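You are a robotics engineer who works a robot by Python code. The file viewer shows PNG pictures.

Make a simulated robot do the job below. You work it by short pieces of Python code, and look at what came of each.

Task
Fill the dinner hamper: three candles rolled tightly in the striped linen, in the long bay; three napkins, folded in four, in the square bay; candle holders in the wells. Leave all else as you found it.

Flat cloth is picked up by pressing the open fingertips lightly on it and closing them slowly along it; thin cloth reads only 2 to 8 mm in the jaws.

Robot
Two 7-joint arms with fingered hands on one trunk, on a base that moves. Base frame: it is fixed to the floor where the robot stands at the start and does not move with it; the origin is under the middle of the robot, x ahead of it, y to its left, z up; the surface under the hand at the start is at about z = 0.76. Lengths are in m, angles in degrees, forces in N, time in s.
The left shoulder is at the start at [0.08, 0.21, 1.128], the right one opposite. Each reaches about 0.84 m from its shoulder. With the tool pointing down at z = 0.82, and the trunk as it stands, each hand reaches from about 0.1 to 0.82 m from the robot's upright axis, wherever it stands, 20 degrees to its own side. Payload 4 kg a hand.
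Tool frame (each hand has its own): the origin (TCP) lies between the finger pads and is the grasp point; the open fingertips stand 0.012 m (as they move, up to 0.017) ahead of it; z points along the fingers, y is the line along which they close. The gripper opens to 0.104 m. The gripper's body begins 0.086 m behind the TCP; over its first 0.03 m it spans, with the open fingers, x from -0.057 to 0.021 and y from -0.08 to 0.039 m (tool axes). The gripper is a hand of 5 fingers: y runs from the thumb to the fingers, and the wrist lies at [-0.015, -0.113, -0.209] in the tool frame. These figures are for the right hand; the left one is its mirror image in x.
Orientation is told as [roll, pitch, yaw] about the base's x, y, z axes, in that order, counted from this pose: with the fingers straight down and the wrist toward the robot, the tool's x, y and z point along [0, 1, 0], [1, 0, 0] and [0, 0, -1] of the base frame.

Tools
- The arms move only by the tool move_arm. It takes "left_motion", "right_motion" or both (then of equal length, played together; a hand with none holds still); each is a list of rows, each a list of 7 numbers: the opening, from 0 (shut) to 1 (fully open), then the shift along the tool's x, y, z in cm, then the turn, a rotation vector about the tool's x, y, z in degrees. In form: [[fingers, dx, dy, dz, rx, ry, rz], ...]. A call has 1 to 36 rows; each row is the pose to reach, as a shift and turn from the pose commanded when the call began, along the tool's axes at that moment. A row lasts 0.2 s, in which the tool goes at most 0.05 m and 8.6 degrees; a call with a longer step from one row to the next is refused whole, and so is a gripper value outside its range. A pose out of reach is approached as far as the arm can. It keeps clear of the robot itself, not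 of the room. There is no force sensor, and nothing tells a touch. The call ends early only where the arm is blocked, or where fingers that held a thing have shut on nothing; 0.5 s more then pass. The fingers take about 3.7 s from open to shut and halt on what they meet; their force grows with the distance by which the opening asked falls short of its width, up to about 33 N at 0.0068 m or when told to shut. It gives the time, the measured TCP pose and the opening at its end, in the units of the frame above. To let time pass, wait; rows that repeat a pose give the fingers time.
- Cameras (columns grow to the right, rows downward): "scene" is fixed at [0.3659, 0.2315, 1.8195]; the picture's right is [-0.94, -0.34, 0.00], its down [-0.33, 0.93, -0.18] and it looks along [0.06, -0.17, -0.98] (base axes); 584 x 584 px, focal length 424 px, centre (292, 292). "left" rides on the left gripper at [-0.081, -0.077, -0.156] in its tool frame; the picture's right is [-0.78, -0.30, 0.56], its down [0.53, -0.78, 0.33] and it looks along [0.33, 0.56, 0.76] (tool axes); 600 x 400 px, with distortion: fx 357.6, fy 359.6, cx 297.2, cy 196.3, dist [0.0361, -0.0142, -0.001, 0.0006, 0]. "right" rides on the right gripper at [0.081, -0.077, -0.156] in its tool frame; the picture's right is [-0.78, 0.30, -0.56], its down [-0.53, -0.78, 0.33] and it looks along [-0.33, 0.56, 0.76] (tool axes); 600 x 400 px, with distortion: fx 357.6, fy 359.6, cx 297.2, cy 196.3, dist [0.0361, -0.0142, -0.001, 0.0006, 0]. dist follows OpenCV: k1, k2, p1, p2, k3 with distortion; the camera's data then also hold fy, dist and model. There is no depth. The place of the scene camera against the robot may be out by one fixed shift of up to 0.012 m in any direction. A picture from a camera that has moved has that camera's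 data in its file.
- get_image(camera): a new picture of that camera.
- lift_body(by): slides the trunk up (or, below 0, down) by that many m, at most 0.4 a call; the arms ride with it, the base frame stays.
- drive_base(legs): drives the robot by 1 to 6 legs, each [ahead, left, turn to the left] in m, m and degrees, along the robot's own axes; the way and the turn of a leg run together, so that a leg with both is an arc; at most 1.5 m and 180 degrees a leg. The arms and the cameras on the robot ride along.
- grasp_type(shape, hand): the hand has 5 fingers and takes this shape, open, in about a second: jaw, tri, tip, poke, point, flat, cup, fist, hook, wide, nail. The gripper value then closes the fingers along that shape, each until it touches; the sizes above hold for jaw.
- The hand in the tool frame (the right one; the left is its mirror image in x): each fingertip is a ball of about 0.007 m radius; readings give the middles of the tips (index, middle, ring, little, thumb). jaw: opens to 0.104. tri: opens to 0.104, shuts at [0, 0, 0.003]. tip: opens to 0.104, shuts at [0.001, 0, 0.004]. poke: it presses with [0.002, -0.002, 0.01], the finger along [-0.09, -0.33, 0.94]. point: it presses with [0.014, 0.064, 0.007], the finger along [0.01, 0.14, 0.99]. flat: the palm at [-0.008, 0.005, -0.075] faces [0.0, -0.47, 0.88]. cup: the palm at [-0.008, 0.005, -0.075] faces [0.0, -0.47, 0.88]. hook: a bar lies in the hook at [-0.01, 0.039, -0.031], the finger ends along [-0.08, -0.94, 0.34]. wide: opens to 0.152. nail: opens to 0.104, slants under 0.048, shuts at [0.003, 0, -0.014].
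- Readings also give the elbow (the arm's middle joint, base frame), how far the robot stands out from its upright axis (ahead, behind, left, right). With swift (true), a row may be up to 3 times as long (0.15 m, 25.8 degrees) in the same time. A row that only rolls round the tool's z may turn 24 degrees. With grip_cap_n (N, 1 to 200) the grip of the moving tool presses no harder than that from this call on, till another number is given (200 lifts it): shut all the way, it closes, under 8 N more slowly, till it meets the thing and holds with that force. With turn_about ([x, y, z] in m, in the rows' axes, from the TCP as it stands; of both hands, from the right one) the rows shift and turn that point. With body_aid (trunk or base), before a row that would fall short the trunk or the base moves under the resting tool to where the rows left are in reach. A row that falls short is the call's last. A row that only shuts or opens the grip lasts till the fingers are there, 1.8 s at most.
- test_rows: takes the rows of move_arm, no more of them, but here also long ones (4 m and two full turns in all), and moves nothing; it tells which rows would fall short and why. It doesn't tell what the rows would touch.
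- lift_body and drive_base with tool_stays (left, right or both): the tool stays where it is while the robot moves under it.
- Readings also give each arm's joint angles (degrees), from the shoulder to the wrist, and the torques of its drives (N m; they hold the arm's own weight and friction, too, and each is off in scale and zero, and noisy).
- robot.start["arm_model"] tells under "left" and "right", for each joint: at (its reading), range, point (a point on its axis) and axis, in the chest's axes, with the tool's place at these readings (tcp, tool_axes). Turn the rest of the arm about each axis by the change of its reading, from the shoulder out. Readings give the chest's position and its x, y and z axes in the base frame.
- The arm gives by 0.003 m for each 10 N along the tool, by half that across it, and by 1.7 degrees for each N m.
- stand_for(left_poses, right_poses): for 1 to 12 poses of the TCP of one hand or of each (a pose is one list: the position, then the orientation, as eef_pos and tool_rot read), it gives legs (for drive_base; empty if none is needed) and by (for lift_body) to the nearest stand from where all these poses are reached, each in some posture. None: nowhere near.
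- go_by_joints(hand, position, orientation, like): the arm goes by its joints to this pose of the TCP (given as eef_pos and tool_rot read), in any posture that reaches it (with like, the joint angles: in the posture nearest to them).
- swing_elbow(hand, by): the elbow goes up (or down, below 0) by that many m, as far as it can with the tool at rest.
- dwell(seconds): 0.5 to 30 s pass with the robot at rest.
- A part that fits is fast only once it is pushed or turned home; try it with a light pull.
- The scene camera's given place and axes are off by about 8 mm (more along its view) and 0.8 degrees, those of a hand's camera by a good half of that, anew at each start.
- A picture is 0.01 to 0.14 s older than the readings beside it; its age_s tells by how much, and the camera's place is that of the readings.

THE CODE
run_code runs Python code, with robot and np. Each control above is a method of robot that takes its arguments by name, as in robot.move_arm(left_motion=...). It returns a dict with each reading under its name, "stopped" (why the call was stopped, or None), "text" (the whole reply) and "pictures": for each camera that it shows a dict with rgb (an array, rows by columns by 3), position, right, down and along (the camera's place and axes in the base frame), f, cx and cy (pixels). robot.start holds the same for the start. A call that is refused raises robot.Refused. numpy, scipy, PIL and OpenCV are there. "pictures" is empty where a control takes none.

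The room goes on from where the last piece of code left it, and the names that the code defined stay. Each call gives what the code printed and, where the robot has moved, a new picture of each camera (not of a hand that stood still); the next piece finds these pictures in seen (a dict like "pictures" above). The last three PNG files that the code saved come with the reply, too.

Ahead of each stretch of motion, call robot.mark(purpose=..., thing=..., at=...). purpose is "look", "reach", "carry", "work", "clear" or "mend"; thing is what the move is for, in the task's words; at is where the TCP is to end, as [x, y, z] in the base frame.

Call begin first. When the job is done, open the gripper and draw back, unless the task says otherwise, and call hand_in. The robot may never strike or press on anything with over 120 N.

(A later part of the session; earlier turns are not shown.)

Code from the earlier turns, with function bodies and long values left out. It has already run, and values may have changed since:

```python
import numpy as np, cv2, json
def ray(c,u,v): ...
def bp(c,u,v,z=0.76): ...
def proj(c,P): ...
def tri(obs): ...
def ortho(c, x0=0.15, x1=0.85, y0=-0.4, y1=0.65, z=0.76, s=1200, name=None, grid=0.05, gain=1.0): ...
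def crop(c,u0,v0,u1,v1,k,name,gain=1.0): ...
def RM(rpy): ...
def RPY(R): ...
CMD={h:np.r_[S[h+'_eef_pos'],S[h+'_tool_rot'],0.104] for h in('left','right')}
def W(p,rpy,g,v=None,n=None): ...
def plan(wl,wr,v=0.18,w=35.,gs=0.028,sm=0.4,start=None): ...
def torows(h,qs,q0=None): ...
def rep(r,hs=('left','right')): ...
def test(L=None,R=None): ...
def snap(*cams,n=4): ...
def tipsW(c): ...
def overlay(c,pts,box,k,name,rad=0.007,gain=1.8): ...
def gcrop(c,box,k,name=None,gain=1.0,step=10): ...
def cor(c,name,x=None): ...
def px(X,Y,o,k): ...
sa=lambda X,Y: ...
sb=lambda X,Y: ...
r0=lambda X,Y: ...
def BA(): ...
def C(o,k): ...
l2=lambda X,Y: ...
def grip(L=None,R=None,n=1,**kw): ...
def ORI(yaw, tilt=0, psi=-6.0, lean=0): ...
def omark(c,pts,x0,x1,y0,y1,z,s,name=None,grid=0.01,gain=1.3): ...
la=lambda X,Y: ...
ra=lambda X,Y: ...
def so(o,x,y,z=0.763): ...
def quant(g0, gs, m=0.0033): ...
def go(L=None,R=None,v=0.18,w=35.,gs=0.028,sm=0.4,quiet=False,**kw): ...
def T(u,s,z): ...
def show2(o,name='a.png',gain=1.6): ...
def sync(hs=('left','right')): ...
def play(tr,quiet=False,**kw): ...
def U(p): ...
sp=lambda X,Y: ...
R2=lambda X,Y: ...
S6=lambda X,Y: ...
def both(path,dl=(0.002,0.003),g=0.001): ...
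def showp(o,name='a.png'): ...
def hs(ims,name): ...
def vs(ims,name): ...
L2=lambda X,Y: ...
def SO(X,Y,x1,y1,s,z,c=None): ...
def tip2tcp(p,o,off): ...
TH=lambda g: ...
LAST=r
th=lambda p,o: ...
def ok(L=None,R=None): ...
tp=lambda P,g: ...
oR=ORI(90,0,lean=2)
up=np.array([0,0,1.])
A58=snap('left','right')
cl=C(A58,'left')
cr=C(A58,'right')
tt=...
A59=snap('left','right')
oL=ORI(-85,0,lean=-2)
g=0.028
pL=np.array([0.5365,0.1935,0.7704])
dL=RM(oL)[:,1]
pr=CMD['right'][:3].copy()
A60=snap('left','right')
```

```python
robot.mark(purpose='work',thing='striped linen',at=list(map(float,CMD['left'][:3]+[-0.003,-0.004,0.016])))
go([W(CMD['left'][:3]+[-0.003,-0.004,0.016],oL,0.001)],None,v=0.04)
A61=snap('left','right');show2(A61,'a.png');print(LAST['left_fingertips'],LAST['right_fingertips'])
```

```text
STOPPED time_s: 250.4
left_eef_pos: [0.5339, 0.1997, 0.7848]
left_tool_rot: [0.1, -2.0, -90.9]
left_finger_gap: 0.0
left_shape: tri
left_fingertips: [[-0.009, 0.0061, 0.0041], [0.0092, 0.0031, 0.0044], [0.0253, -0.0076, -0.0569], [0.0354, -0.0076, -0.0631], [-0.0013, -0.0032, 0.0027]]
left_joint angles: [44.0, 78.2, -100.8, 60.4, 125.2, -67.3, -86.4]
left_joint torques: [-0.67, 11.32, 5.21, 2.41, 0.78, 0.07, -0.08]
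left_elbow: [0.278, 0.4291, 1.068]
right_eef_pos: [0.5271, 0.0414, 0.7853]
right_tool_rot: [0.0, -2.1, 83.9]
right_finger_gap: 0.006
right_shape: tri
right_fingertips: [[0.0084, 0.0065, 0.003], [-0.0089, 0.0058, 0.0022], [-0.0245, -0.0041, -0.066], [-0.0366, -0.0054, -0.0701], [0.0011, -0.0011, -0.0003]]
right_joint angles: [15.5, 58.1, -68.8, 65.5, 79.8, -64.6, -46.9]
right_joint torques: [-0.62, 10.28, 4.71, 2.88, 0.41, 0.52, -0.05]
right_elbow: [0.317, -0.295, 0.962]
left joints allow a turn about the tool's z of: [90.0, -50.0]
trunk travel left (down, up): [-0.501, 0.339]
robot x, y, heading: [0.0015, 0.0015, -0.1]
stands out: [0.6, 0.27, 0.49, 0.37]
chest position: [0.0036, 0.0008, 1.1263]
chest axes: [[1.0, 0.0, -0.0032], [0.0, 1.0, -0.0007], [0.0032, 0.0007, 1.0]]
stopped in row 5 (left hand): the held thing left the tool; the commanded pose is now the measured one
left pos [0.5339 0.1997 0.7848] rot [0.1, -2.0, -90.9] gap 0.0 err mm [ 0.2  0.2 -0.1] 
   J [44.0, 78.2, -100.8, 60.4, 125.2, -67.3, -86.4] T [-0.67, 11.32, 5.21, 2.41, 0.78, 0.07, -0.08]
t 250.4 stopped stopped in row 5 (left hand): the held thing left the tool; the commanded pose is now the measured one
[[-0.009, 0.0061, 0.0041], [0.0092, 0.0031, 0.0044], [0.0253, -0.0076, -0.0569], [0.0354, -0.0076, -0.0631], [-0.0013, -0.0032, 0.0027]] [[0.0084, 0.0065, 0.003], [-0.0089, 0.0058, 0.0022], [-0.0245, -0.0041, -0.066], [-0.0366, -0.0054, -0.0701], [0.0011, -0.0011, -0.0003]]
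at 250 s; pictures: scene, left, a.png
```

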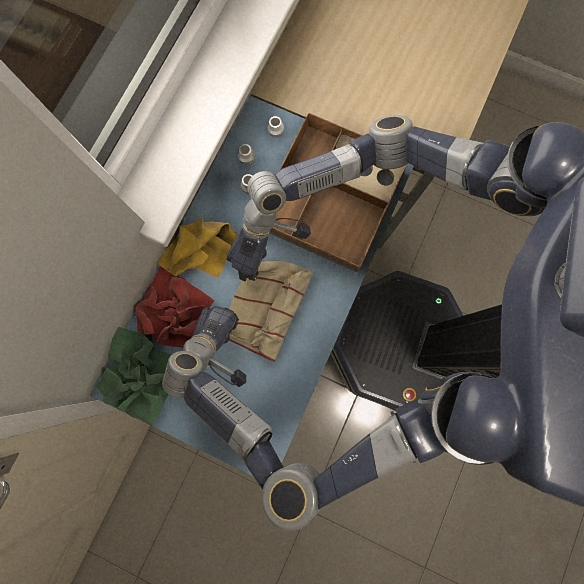

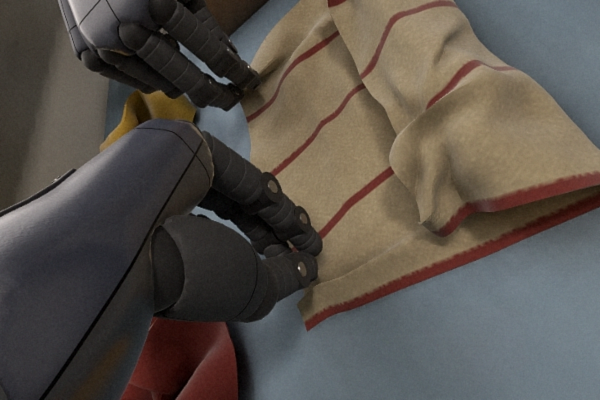

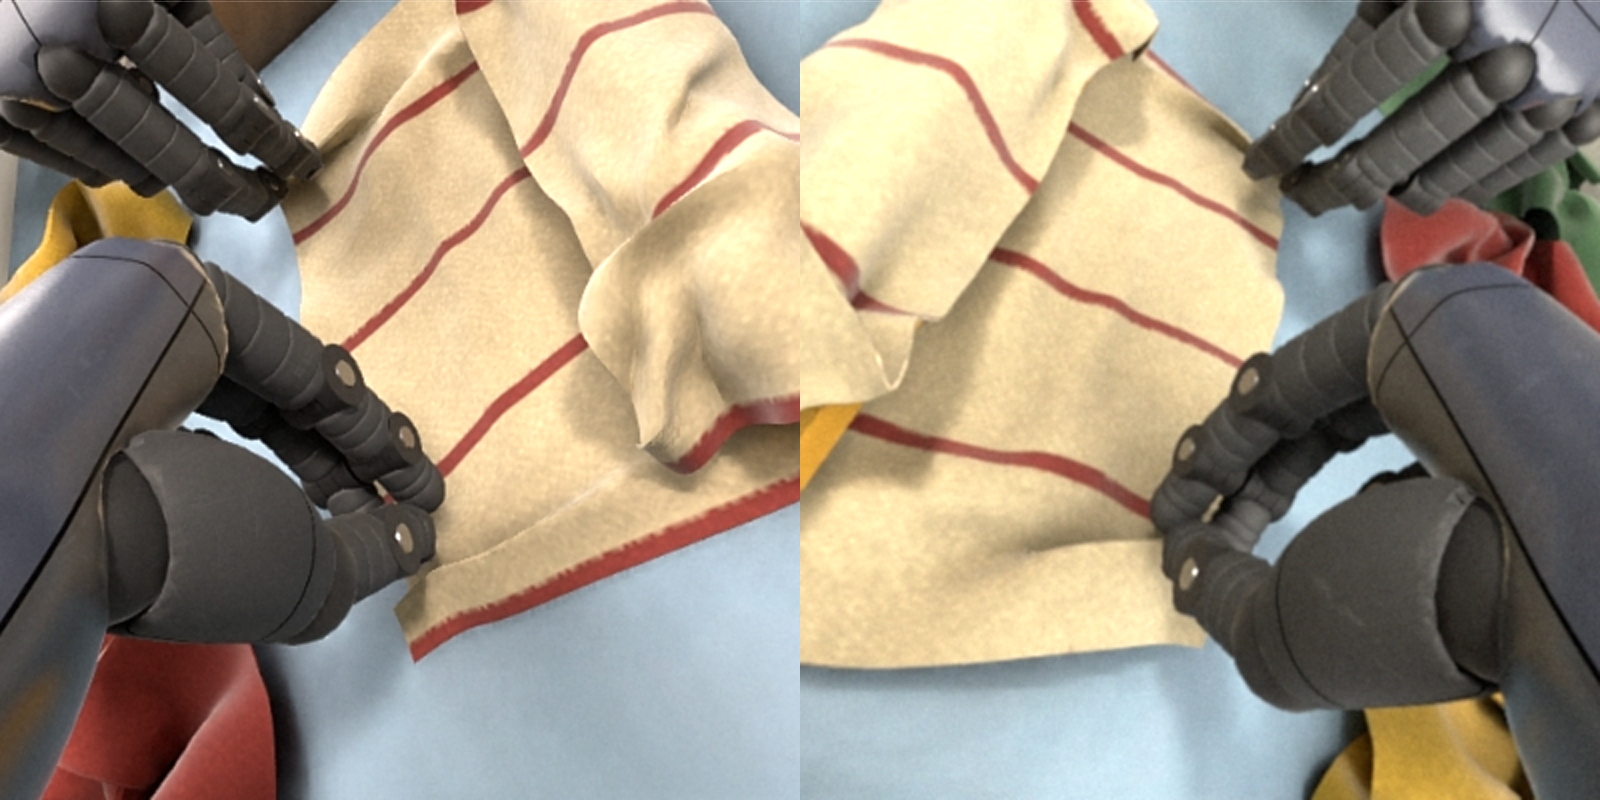

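```python
cl=C(A61,'left');cr=C(A61,'right')
cn=bp(cl,307.5,331,0.7635);s2=bp(cr,338.5,122,0.7635);print(cn,s2)
oL=ORI(-85,0,lean=-1.5);g=0.052;dL=RM(oL)[:,1]
pL=np.array([0.5345,cn[1]-0.017-0.033,0.7702]);print(pL)
robot.mark(purpose='mend',thing='striped linen',at=list(map(float,pL)))
pr=CMD['right'][:3].copy()
go([W(pL+up*0.014,oL,g),W(pL,oL,g,v=0.03)],None,v=0.05)
print(tipsW(snap('left',n=1)['left']))
go([W(pL+dL*0.006-up*0.001,oL,0.001,n=13)],[W(pr+[0,0.012,-0.003],oR,0.001,n=13)],sm=0.0001,grip_cap_n=10)
A62=snap('left','right');showp(A62,'a.png');print(LAST['left_fingertips'],LAST['right_fingertips'])
```

```text
[0.5522 0.2281 0.7635] [0.5491 0.1828 0.7635]
[0.5345 0.1781 0.7702]
left pos [0.5346 0.1775 0.7735] rot [-0.1, -1.2, -90.9] gap 0.0517 err mm [ 0.1 -0.6  3.3] 
   J [41.3, 76.6, -100.7, 60.4, 123.1, -65.1, -84.0] T [-0.83, 10.22, 3.71, 2.46, 0.08, 0.32, -0.15]
t 253.7 stopped None
[[0.5247 0.1445 0.7693]
 [0.5426 0.144  0.7709]
 [0.5596 0.1849 0.8282]
 [0.571  0.1868 0.8351]
 [0.5343 0.2113 0.7701]]
left pos [0.5342 0.172  0.7713] rot [-0.2, -1.6, -90.9] gap 0.0094 err mm [-0.2 -0.1  1.9] 
   J [40.9, 76.2, -100.5, 60.4, 122.9, -64.8, -83.7] T [-0.74, 10.66, 4.03, 2.21, 0.25, 0.28, -0.11]
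right pos [0.5269 0.0527 0.7823] rot [-0.1, -2.1, 83.9] gap 0.006 err mm [-0.2 -0.7  0. ] 
   J [13.5, 58.1, -68.5, 64.1, 79.4, -63.7, -46.4] T [-0.57, 9.81, 4.7, 3.18, 0.48, 0.54, -0.05]
t 259.4 stopped None
[[-0.0084, 0.0084, 0.0026], [0.0087, 0.008, 0.0021], [0.0253, -0.0048, -0.0647], [0.0374, -0.0049, -0.0703], [-0.0005, -0.0047, -0.0001]] [[0.0084, 0.0065, 0.003], [-0.0089, 0.0058, 0.0022], [-0.0245, -0.0041, -0.066], [-0.0366, -0.0054, -0.0701], [0.0011, -0.0011, -0.0003]]
at 259 s; pictures: scene, right, left, a.png
```

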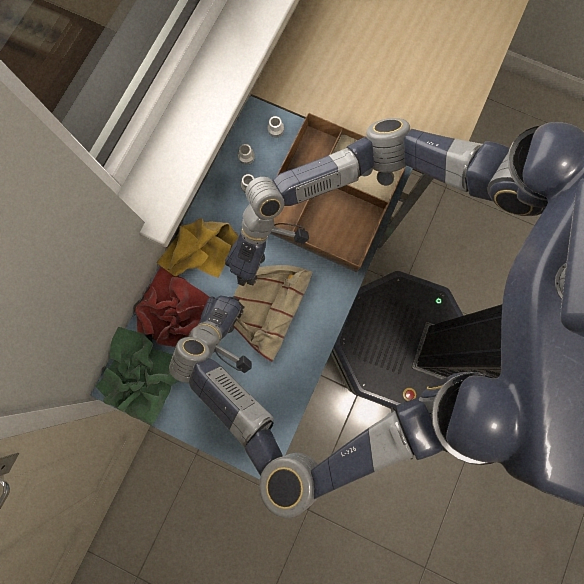

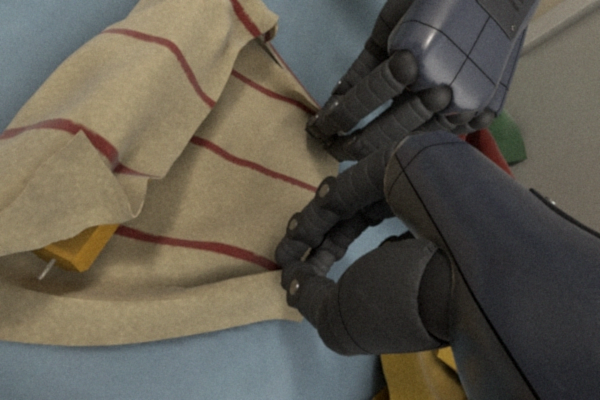

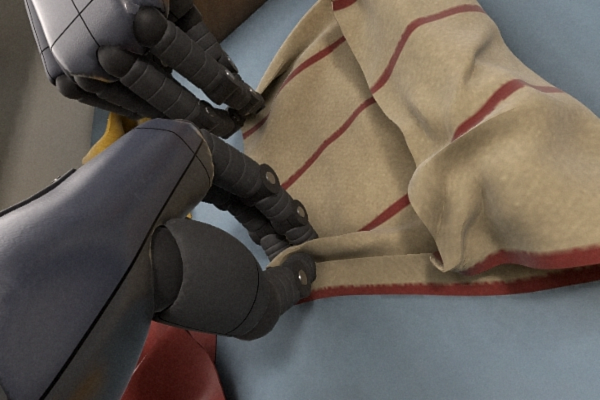

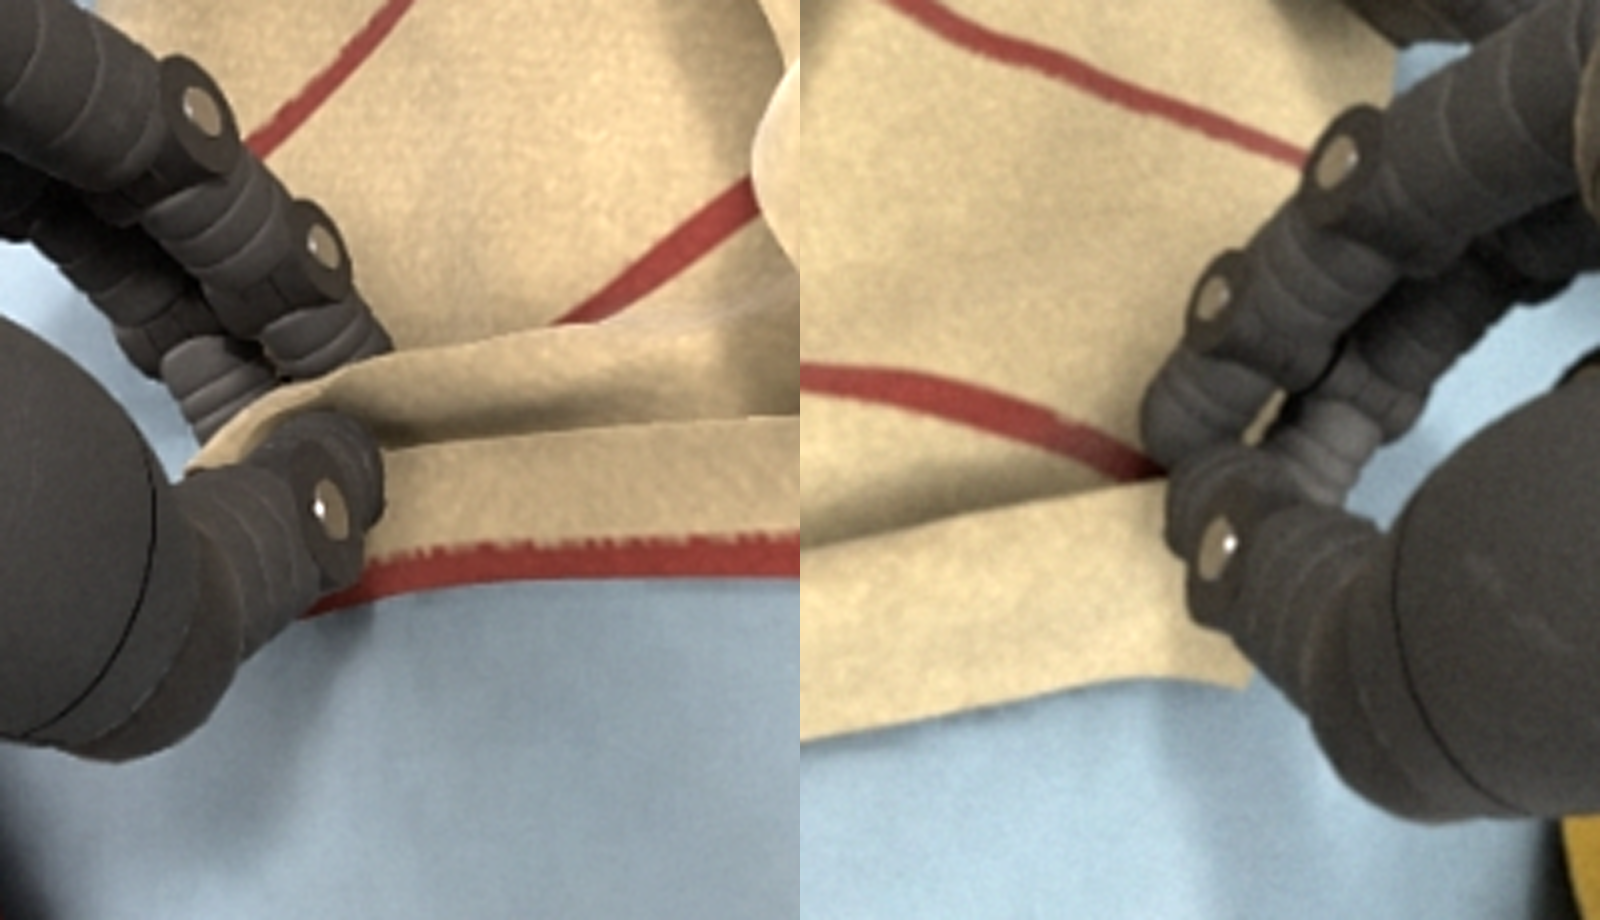

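```python
arcL=[(0.102,0.064,0.032,-8,-4),(0.078,0.058,0.064,-20,-7),(0.042,0.054,0.079,-33,-10),(0.006,0.053,0.073,-46,-10)]
arcR=[(0.108,-0.054,0.040,-8,4),(0.082,-0.060,0.070,-20,6),(0.043,-0.064,0.085,-33,8),(0.004,-0.065,0.079,-46,8)]
L=[W(T(u,s,z),ORI(-87,t,lean=l),0.001) for u,s,z,t,l in arcL];R=[W(T(u,s,z),ORI(90,t,lean=l),0.001) for u,s,z,t,l in arcR]
L2=[W(T(-0.015,0.053,0.055),ORI(-88,-58,lean=-10),0.001)];R2=[W(T(-0.021,-0.065,0.046),ORI(90,-58,lean=8),0.001)]
s=ok(L+L2,R+R2);print(s)
if s=='OK':
    robot.mark(purpose='work',thing='striped linen',at=list(map(float,T(0.004,-0.065,0.079))))
    go(L,R,v=0.065,w=25)
    A63=snap('left','right','scene');show2(A63,'a.png')
    ortho(C(A63,'scene'),0.3,0.58,-0.05,0.28,0.79,3000,'b.png',0.05,1.3);
```

```text
OK
left pos [0.4255 0.1667 0.8358] rot [45.8, -9.1, -101.3] gap 0.0088 err mm [ 0.3 -0.4  0.3] 
   J [91.4, 62.5, -109.5, 111.9, 110.2, -38.8, -115.9] T [-0.75, 5.85, 4.53, 5.99, 0.73, 0.38, 0.05]
right pos [0.4108 0.0503 0.8417] rot [-46.2, -5.7, 89.8] gap 0.006 err mm [-0.1  0.4  0.2] 
   J [46.2, 33.6, -102.0, 119.3, 10.4, -51.6, -28.9] T [-0.62, 3.65, 3.42, 4.35, -0.31, 0.82, 0.03]
t 262.8 stopped None
at 263 s; pictures: scene, right, left, a.png, b.png
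```

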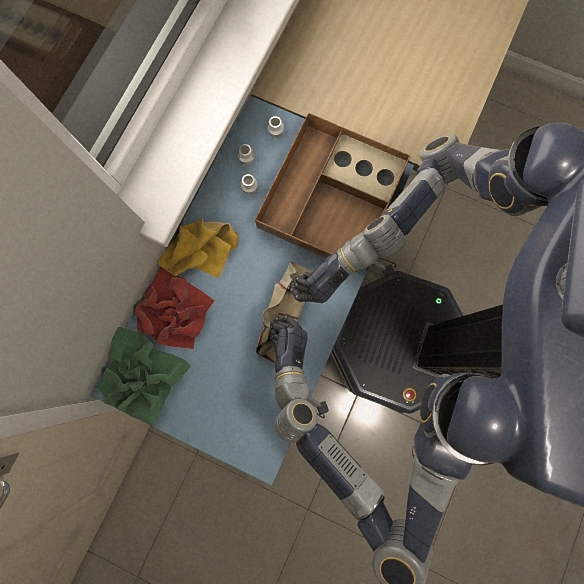

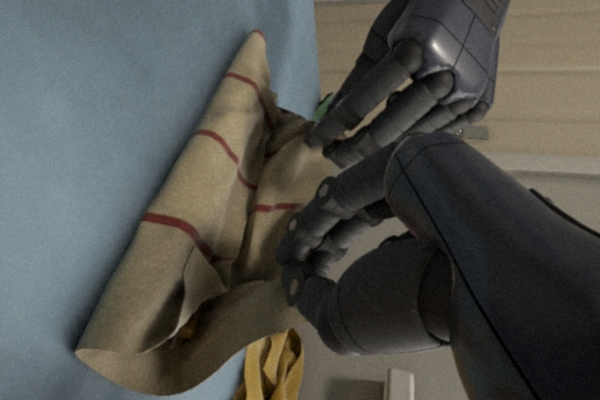

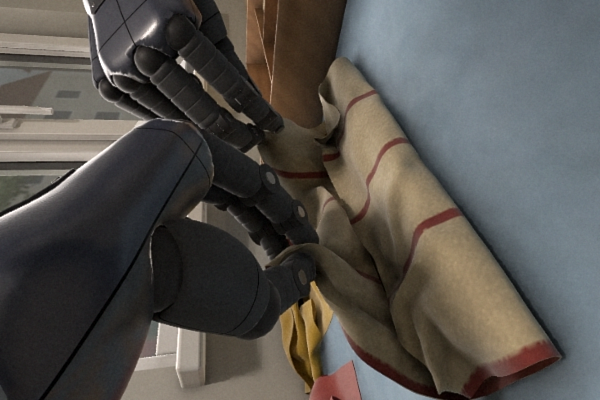

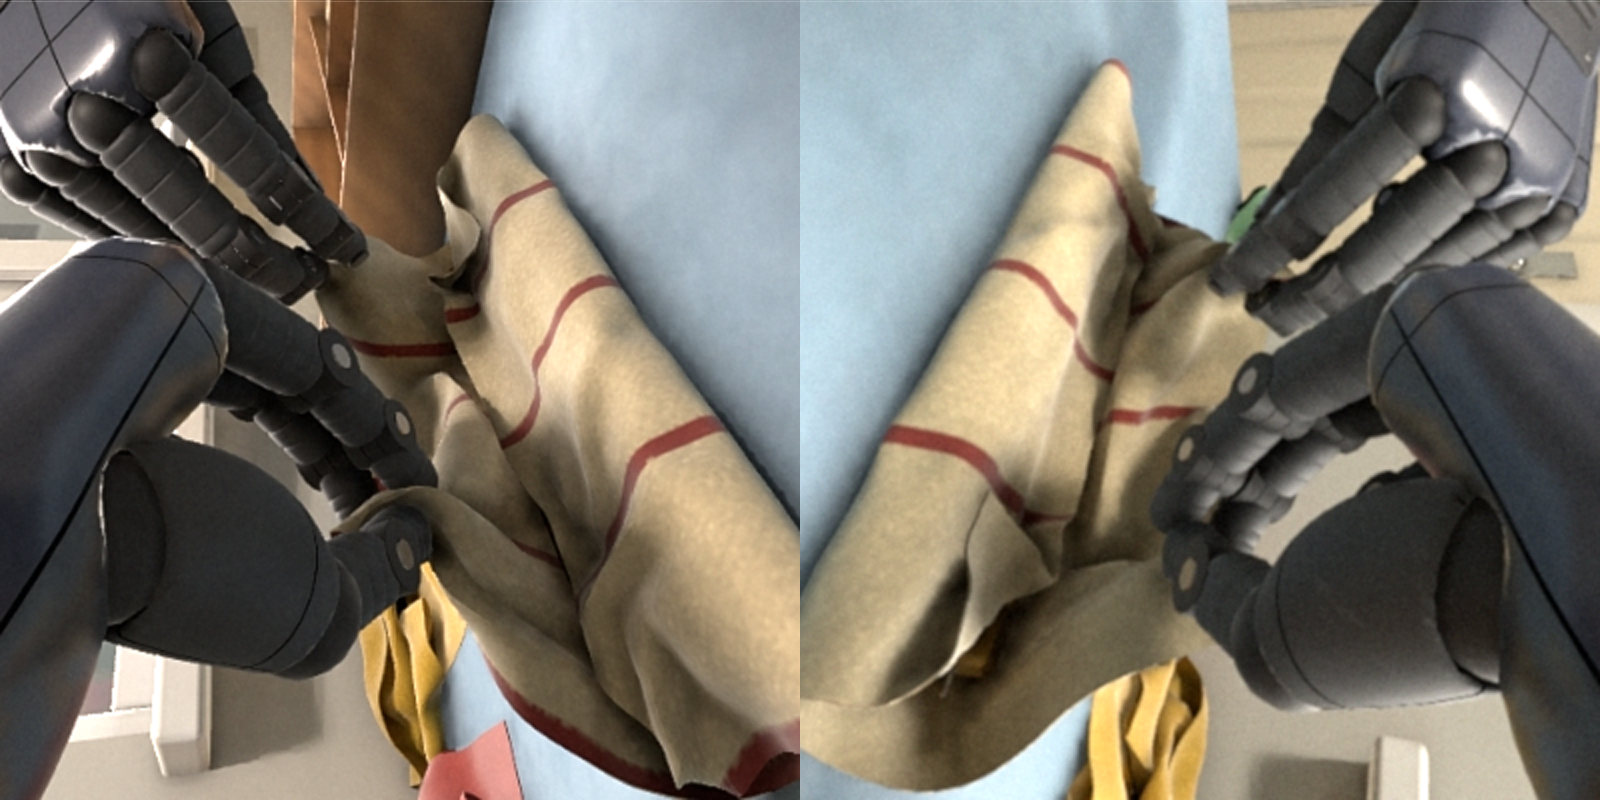

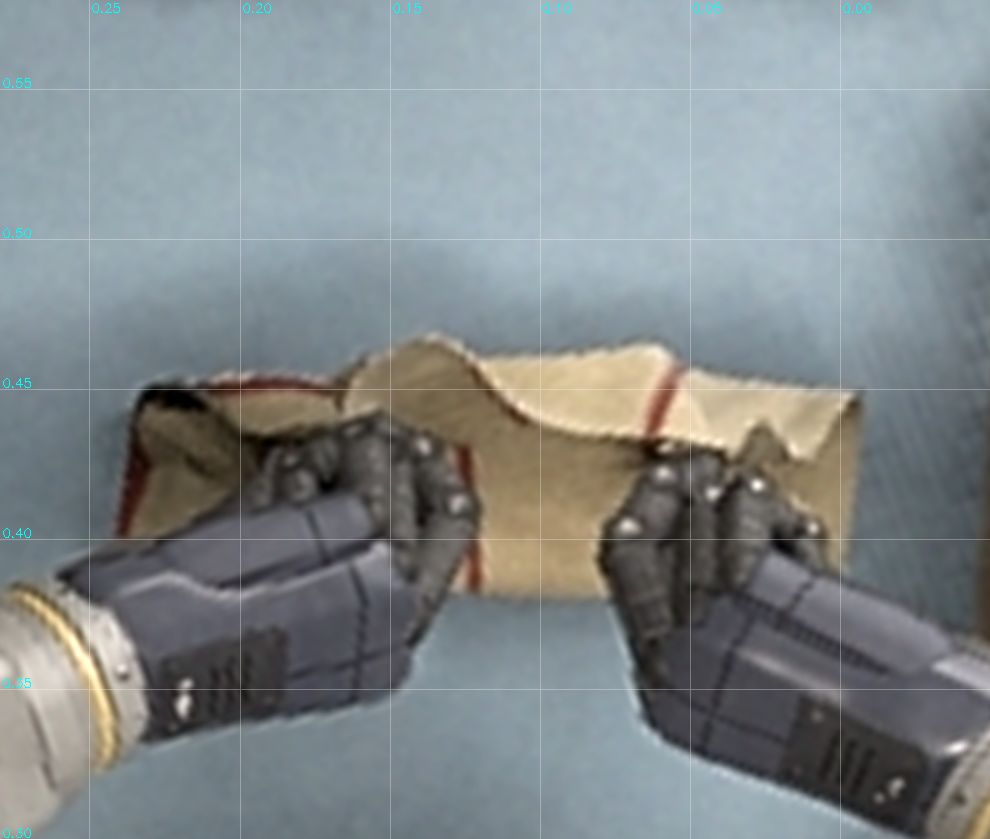

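```python
L=[W(T(-0.008,0.058,0.066),ORI(-88,-53,lean=-10),0.001),W(T(-0.018,0.062,0.056),ORI(-88,-58,lean=-10),0.001)]
R=[W(T(-0.011,-0.067,0.069),ORI(90,-53,lean=8),0.001),W(T(-0.022,-0.069,0.055),ORI(90,-58,lean=8),0.001)]
s=ok(L,R);print(s)
if s=='OK':
    robot.mark(purpose='work',thing='striped linen',at=list(map(float,T(-0.022,-0.069,0.055))))
    go(L,R,v=0.04,w=25)
    A64=snap('left','right','scene');show2(A64,'a.png',2.0)
    ortho(C(A64,'scene'),0.3,0.58,-0.05,0.28,0.78,3000,'b.png',0.05,1.3);
```

```text
OK
left pos [0.4024 0.1786 0.8182] rot [58.0, -7.1, -103.4] gap 0.0055 err mm [ 0.1  0.1 -0.3] 
   J [106.6, 57.2, -120.6, 112.0, 119.0, -37.8, -145.9] T [-0.25, 3.94, 4.25, 6.49, 0.84, 0.1, -0.06]
right pos [0.3843 0.0483 0.8172] rot [-58.2, -4.2, 90.7] gap 0.006 err mm [-0.3 -0.4 -0.3] 
   J [64.8, 29.4, -130.1, 118.7, -20.5, -41.4, -19.7] T [-0.55, 1.79, 2.8, 5.44, -0.46, 0.67, -0.01]
t 264.7 stopped None
at 265 s; pictures: scene, right, left, a.png, b.png
```

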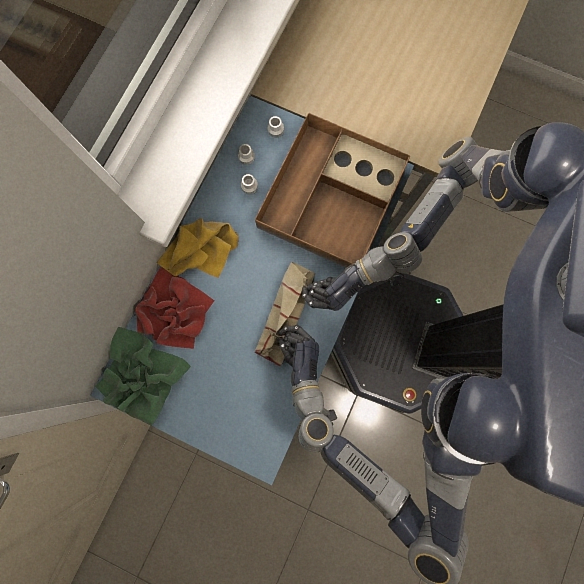

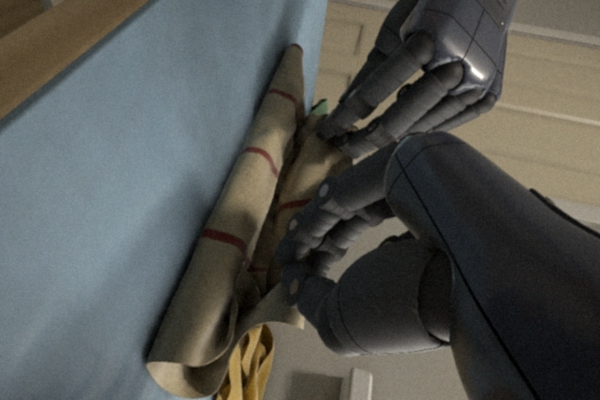

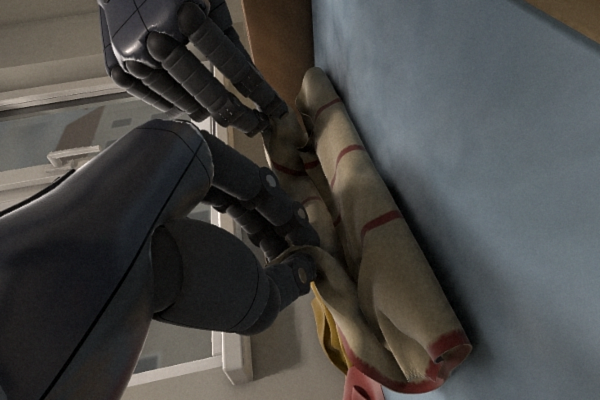

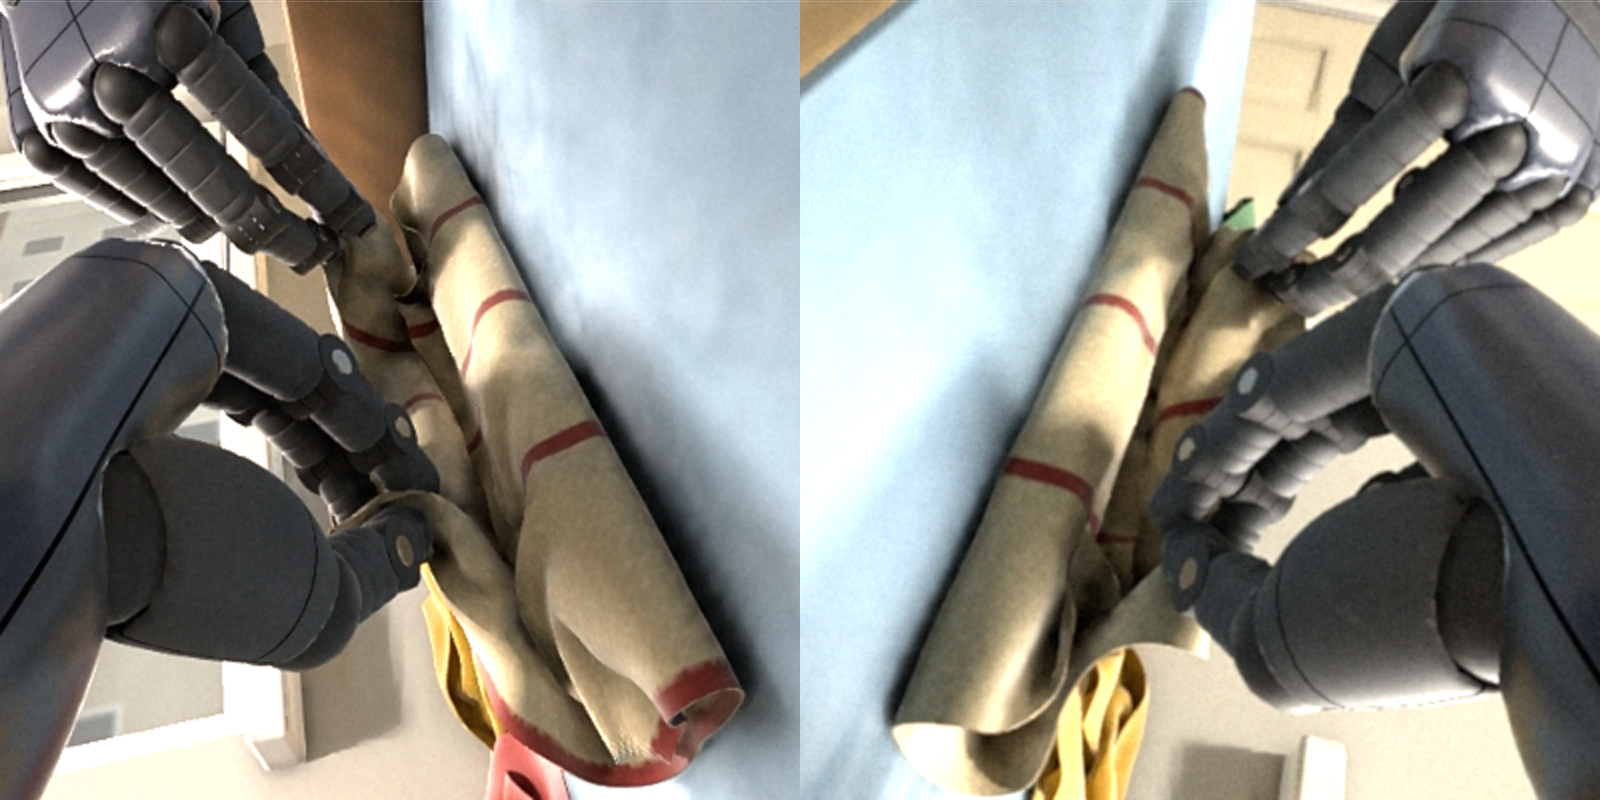

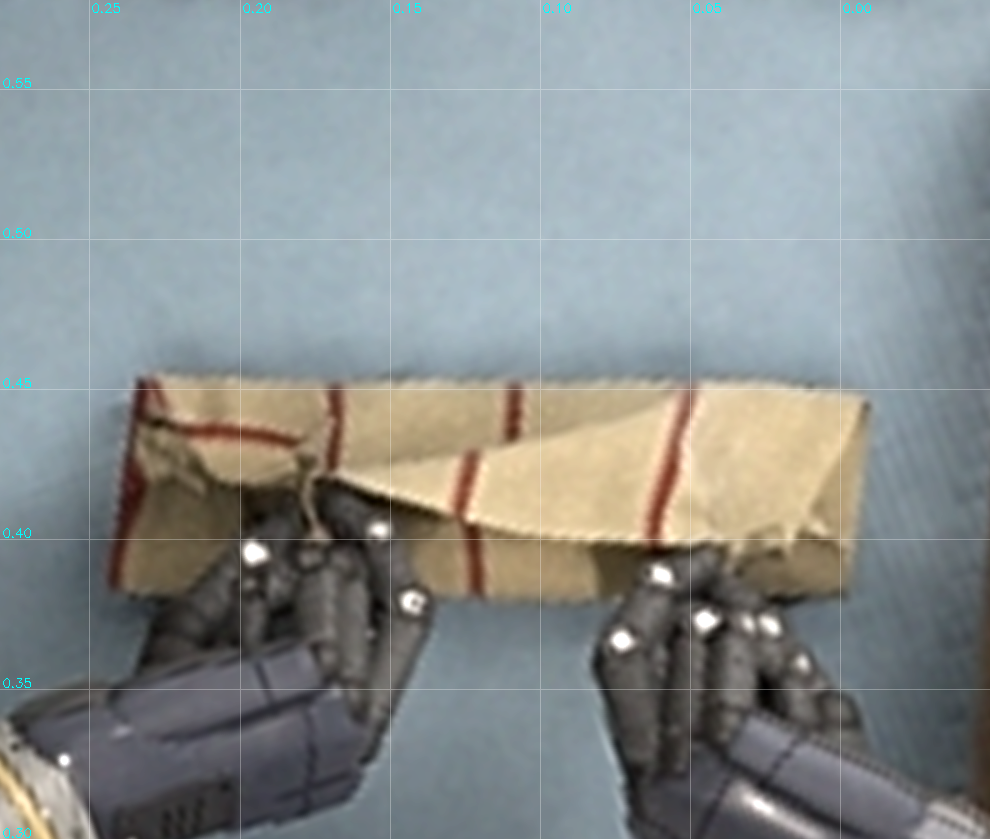

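```python
cl=C(A64,'left');cr=C(A64,'right')
hs([gcrop(A64['left'],(270,100,480,400),4,None,2.2,10),gcrop(A64['right'],(130,60,340,400),4,None,2.2,10)],'a.png')
print(cl['position'],cr['position'])
```

```text
[0.2534 0.2958 0.8219] [ 0.2118 -0.0269  0.8219]
at 265 s; pictures: a.png
```

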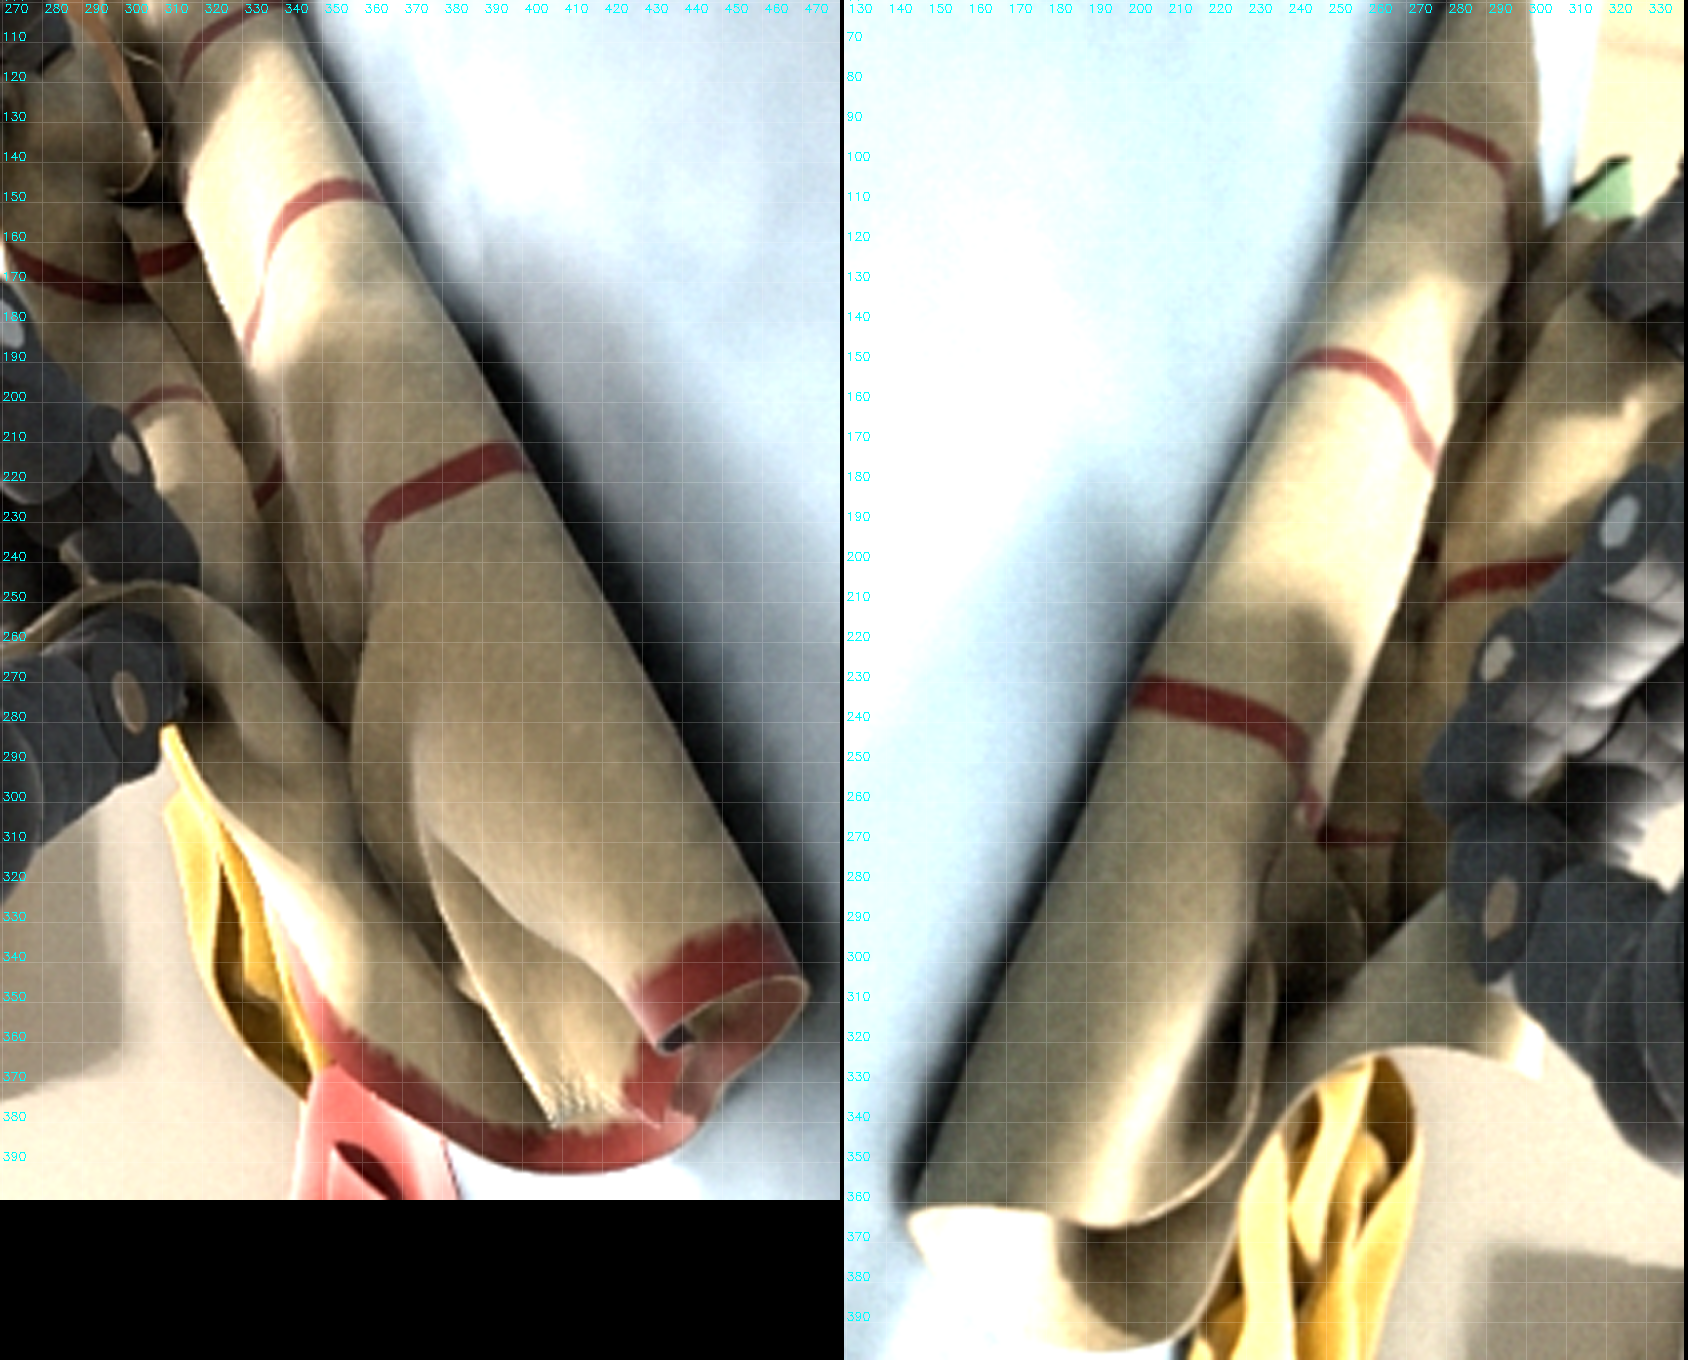

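```python
def curve(c1,pts1,c2,pts2):
    # match two polylines by closest rays
    def dens(p):
        p=np.array(p,float);t=np.r_[0,np.cumsum(np.linalg.norm(np.diff(p,axis=0),axis=1))];s=np.linspace(0,t[-1],60)
        return np.c_[np.interp(s,t,p[:,0]),np.interp(s,t,p[:,1])]
    d2=dens(pts2)
    for a in pts1:
        best=min(((tri([(c1,*a),(c2,*b)]),b) for b in d2),key=lambda r:r[0][1][0])
        print(a,np.round(best[1]),np.round(U(best[0][0]),4),round(best[0][1][0],4))
def onplane(c,uv,y):
    o,d=ray(c,*uv);t=(y-o[1])/d[1];return o+t*d
print('stripe3');curve(cl,[(364,149),(353,146),(343,151),(337,162),(333,180),(331,190)],cr,[(243,151),(252,148),(262,152),(270,162),(278,177)])
for uv in [(364,149),(353,146),(343,151),(337,162),(333,180),(331,190)]: print(U(onplane(cl,uv,0.122)))
print('stripe2')
for uv in [(402,215),(394,212),(378,220),(363,229),(361,240)]: print(U(onplane(cl,uv,0.179)))
print('stripe4')
for uv in [(202,233),(215,234),(235,241),(243,250),(248,264)]: print(U(onplane(cr,uv,0.061)))
print('left end')
for uv in [(471,348),(460,345),(437,362),(434,380),(408,381),(445,378),(420,392),(380,386),(350,366)]: print(U(onplane(cl,uv,0.24)))
print('right end')
for uv in [(145,365),(165,361),(195,366),(222,355),(233,335),(160,390),(200,397),(222,372),(245,335)]: print(U(onplane(cr,uv,-0.003)))
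```

```text
stripe3
(364, 149) [243. 151.] [-0.0292  0.0017  0.0013] 0.0006
(353, 146) [252. 148.] [-0.0334  0.0015  0.0079] 0.0
(343, 151) [262. 152.] [-0.0314  0.0021  0.0143] 0.0001
(337, 162) [268. 160.] [-0.0245  0.0034  0.0184] 0.0001
(333, 180) [274. 170.] [-0.0132  0.0072  0.0218] 0.0001
(331, 190) [277. 176.] [-0.0062  0.009   0.0238] 0.0
[-0.0314  0.0037  0.0015]
[-0.035   0.0034  0.0085]
[-0.0328  0.0036  0.0147]
[-0.0254  0.0044  0.0186]
[-0.0117  0.0058  0.0215]
[-0.0036  0.0067  0.0232]
stripe2
[-0.0359  0.0606  0.    ]
[-0.0391  0.0602  0.0044]
[-0.0357  0.0606  0.0122]
[-0.0313  0.0611  0.0197]
[-0.0232  0.0619  0.0206]
stripe4
[-0.015  -0.0559 -0.0036]
[-0.0176 -0.0561  0.0044]
[-0.015  -0.0559  0.0158]
[-0.0061 -0.0549  0.02  ]
[ 0.0118 -0.0531  0.0222]
left end
[-0.0261  0.1229 -0.0054]
[-0.0311  0.1224  0.0002]
[-0.0194  0.1236  0.0075]
[-0.0004  0.1257  0.0057]
[-0.0058  0.1251  0.0182]
[0.0001 0.1257 0.0006]
[0.0108 0.1268 0.0107]
[-0.007   0.125   0.0307]
[-0.0333  0.1222  0.0438]
right end
[ 0.0467 -0.1137 -0.0217]
[ 0.0085 -0.1178  0.0001]
[-0.0016 -0.1188  0.0175]
[-0.0461 -0.1235  0.0355]
[-0.0803 -0.1271  0.0425]
[ 0.2136 -0.0962 -0.0551]
[ 0.1666 -0.1011 -0.0068]
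[-0.0055 -0.1192  0.0312]
[-0.0839 -0.1275  0.0463]
at 265 s; pictures: none, as the robot has not moved
```

```python
L=[W(T(-0.020,0.064,0.049),ORI(-88,-58,lean=-10),0.001),W(T(-0.021,0.065,0.042),ORI(-88,-58,lean=-10),0.001)]
R=[W(T(-0.026,-0.070,0.045),ORI(90,-58,lean=8),0.001),W(T(-0.027,-0.070,0.036),ORI(90,-58,lean=8),0.001)]
s=ok(L,R);print(s)
for uv in [(336,220),(333,225)]: print(U(onplane(cl,uv,0.122)))
for uv in [(317,162),(304,166)]: print(U(onplane(cl,uv,0.061)))
if s=='OK':
    robot.mark(purpose='work',thing='striped linen',at=list(map(float,T(-0.027,-0.070,0.036))))
    go(L,R,v=0.03,w=25)
    A65=snap('left','right','scene');show2(A65,'a.png',2.0)
    ortho(C(A65,'scene'),0.3,0.58,-0.05,0.28,0.78,3000,'b.png',0.05,1.3);
```

```text
OK
[0.0254 0.0097 0.0206]
[0.03   0.0102 0.0229]
[ 0.0245 -0.0517  0.0211]
[ 0.0261 -0.0516  0.0322]
left pos [0.3997 0.1818 0.8048] rot [58.4, -6.9, -103.4] gap 0.0052 err mm [ 0.1 -0.   0.3] 
   J [107.1, 57.3, -123.1, 109.9, 122.2, -37.1, -151.6] T [-0.07, 4.21, 4.12, 6.18, 0.8, 0.01, -0.07]
right pos [0.3793 0.0484 0.7984] rot [-58.2, -4.2, 90.7] gap 0.006 err mm [-0.2  0.2 -0.1] 
   J [67.8, 29.3, -134.9, 116.0, -25.7, -38.5, -15.5] T [-0.5, 1.61, 1.92, 5.82, -0.59, 0.66, 0.02]
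t 266.4 stopped None
at 266 s; pictures: scene, right, left, a.png, b.png
```

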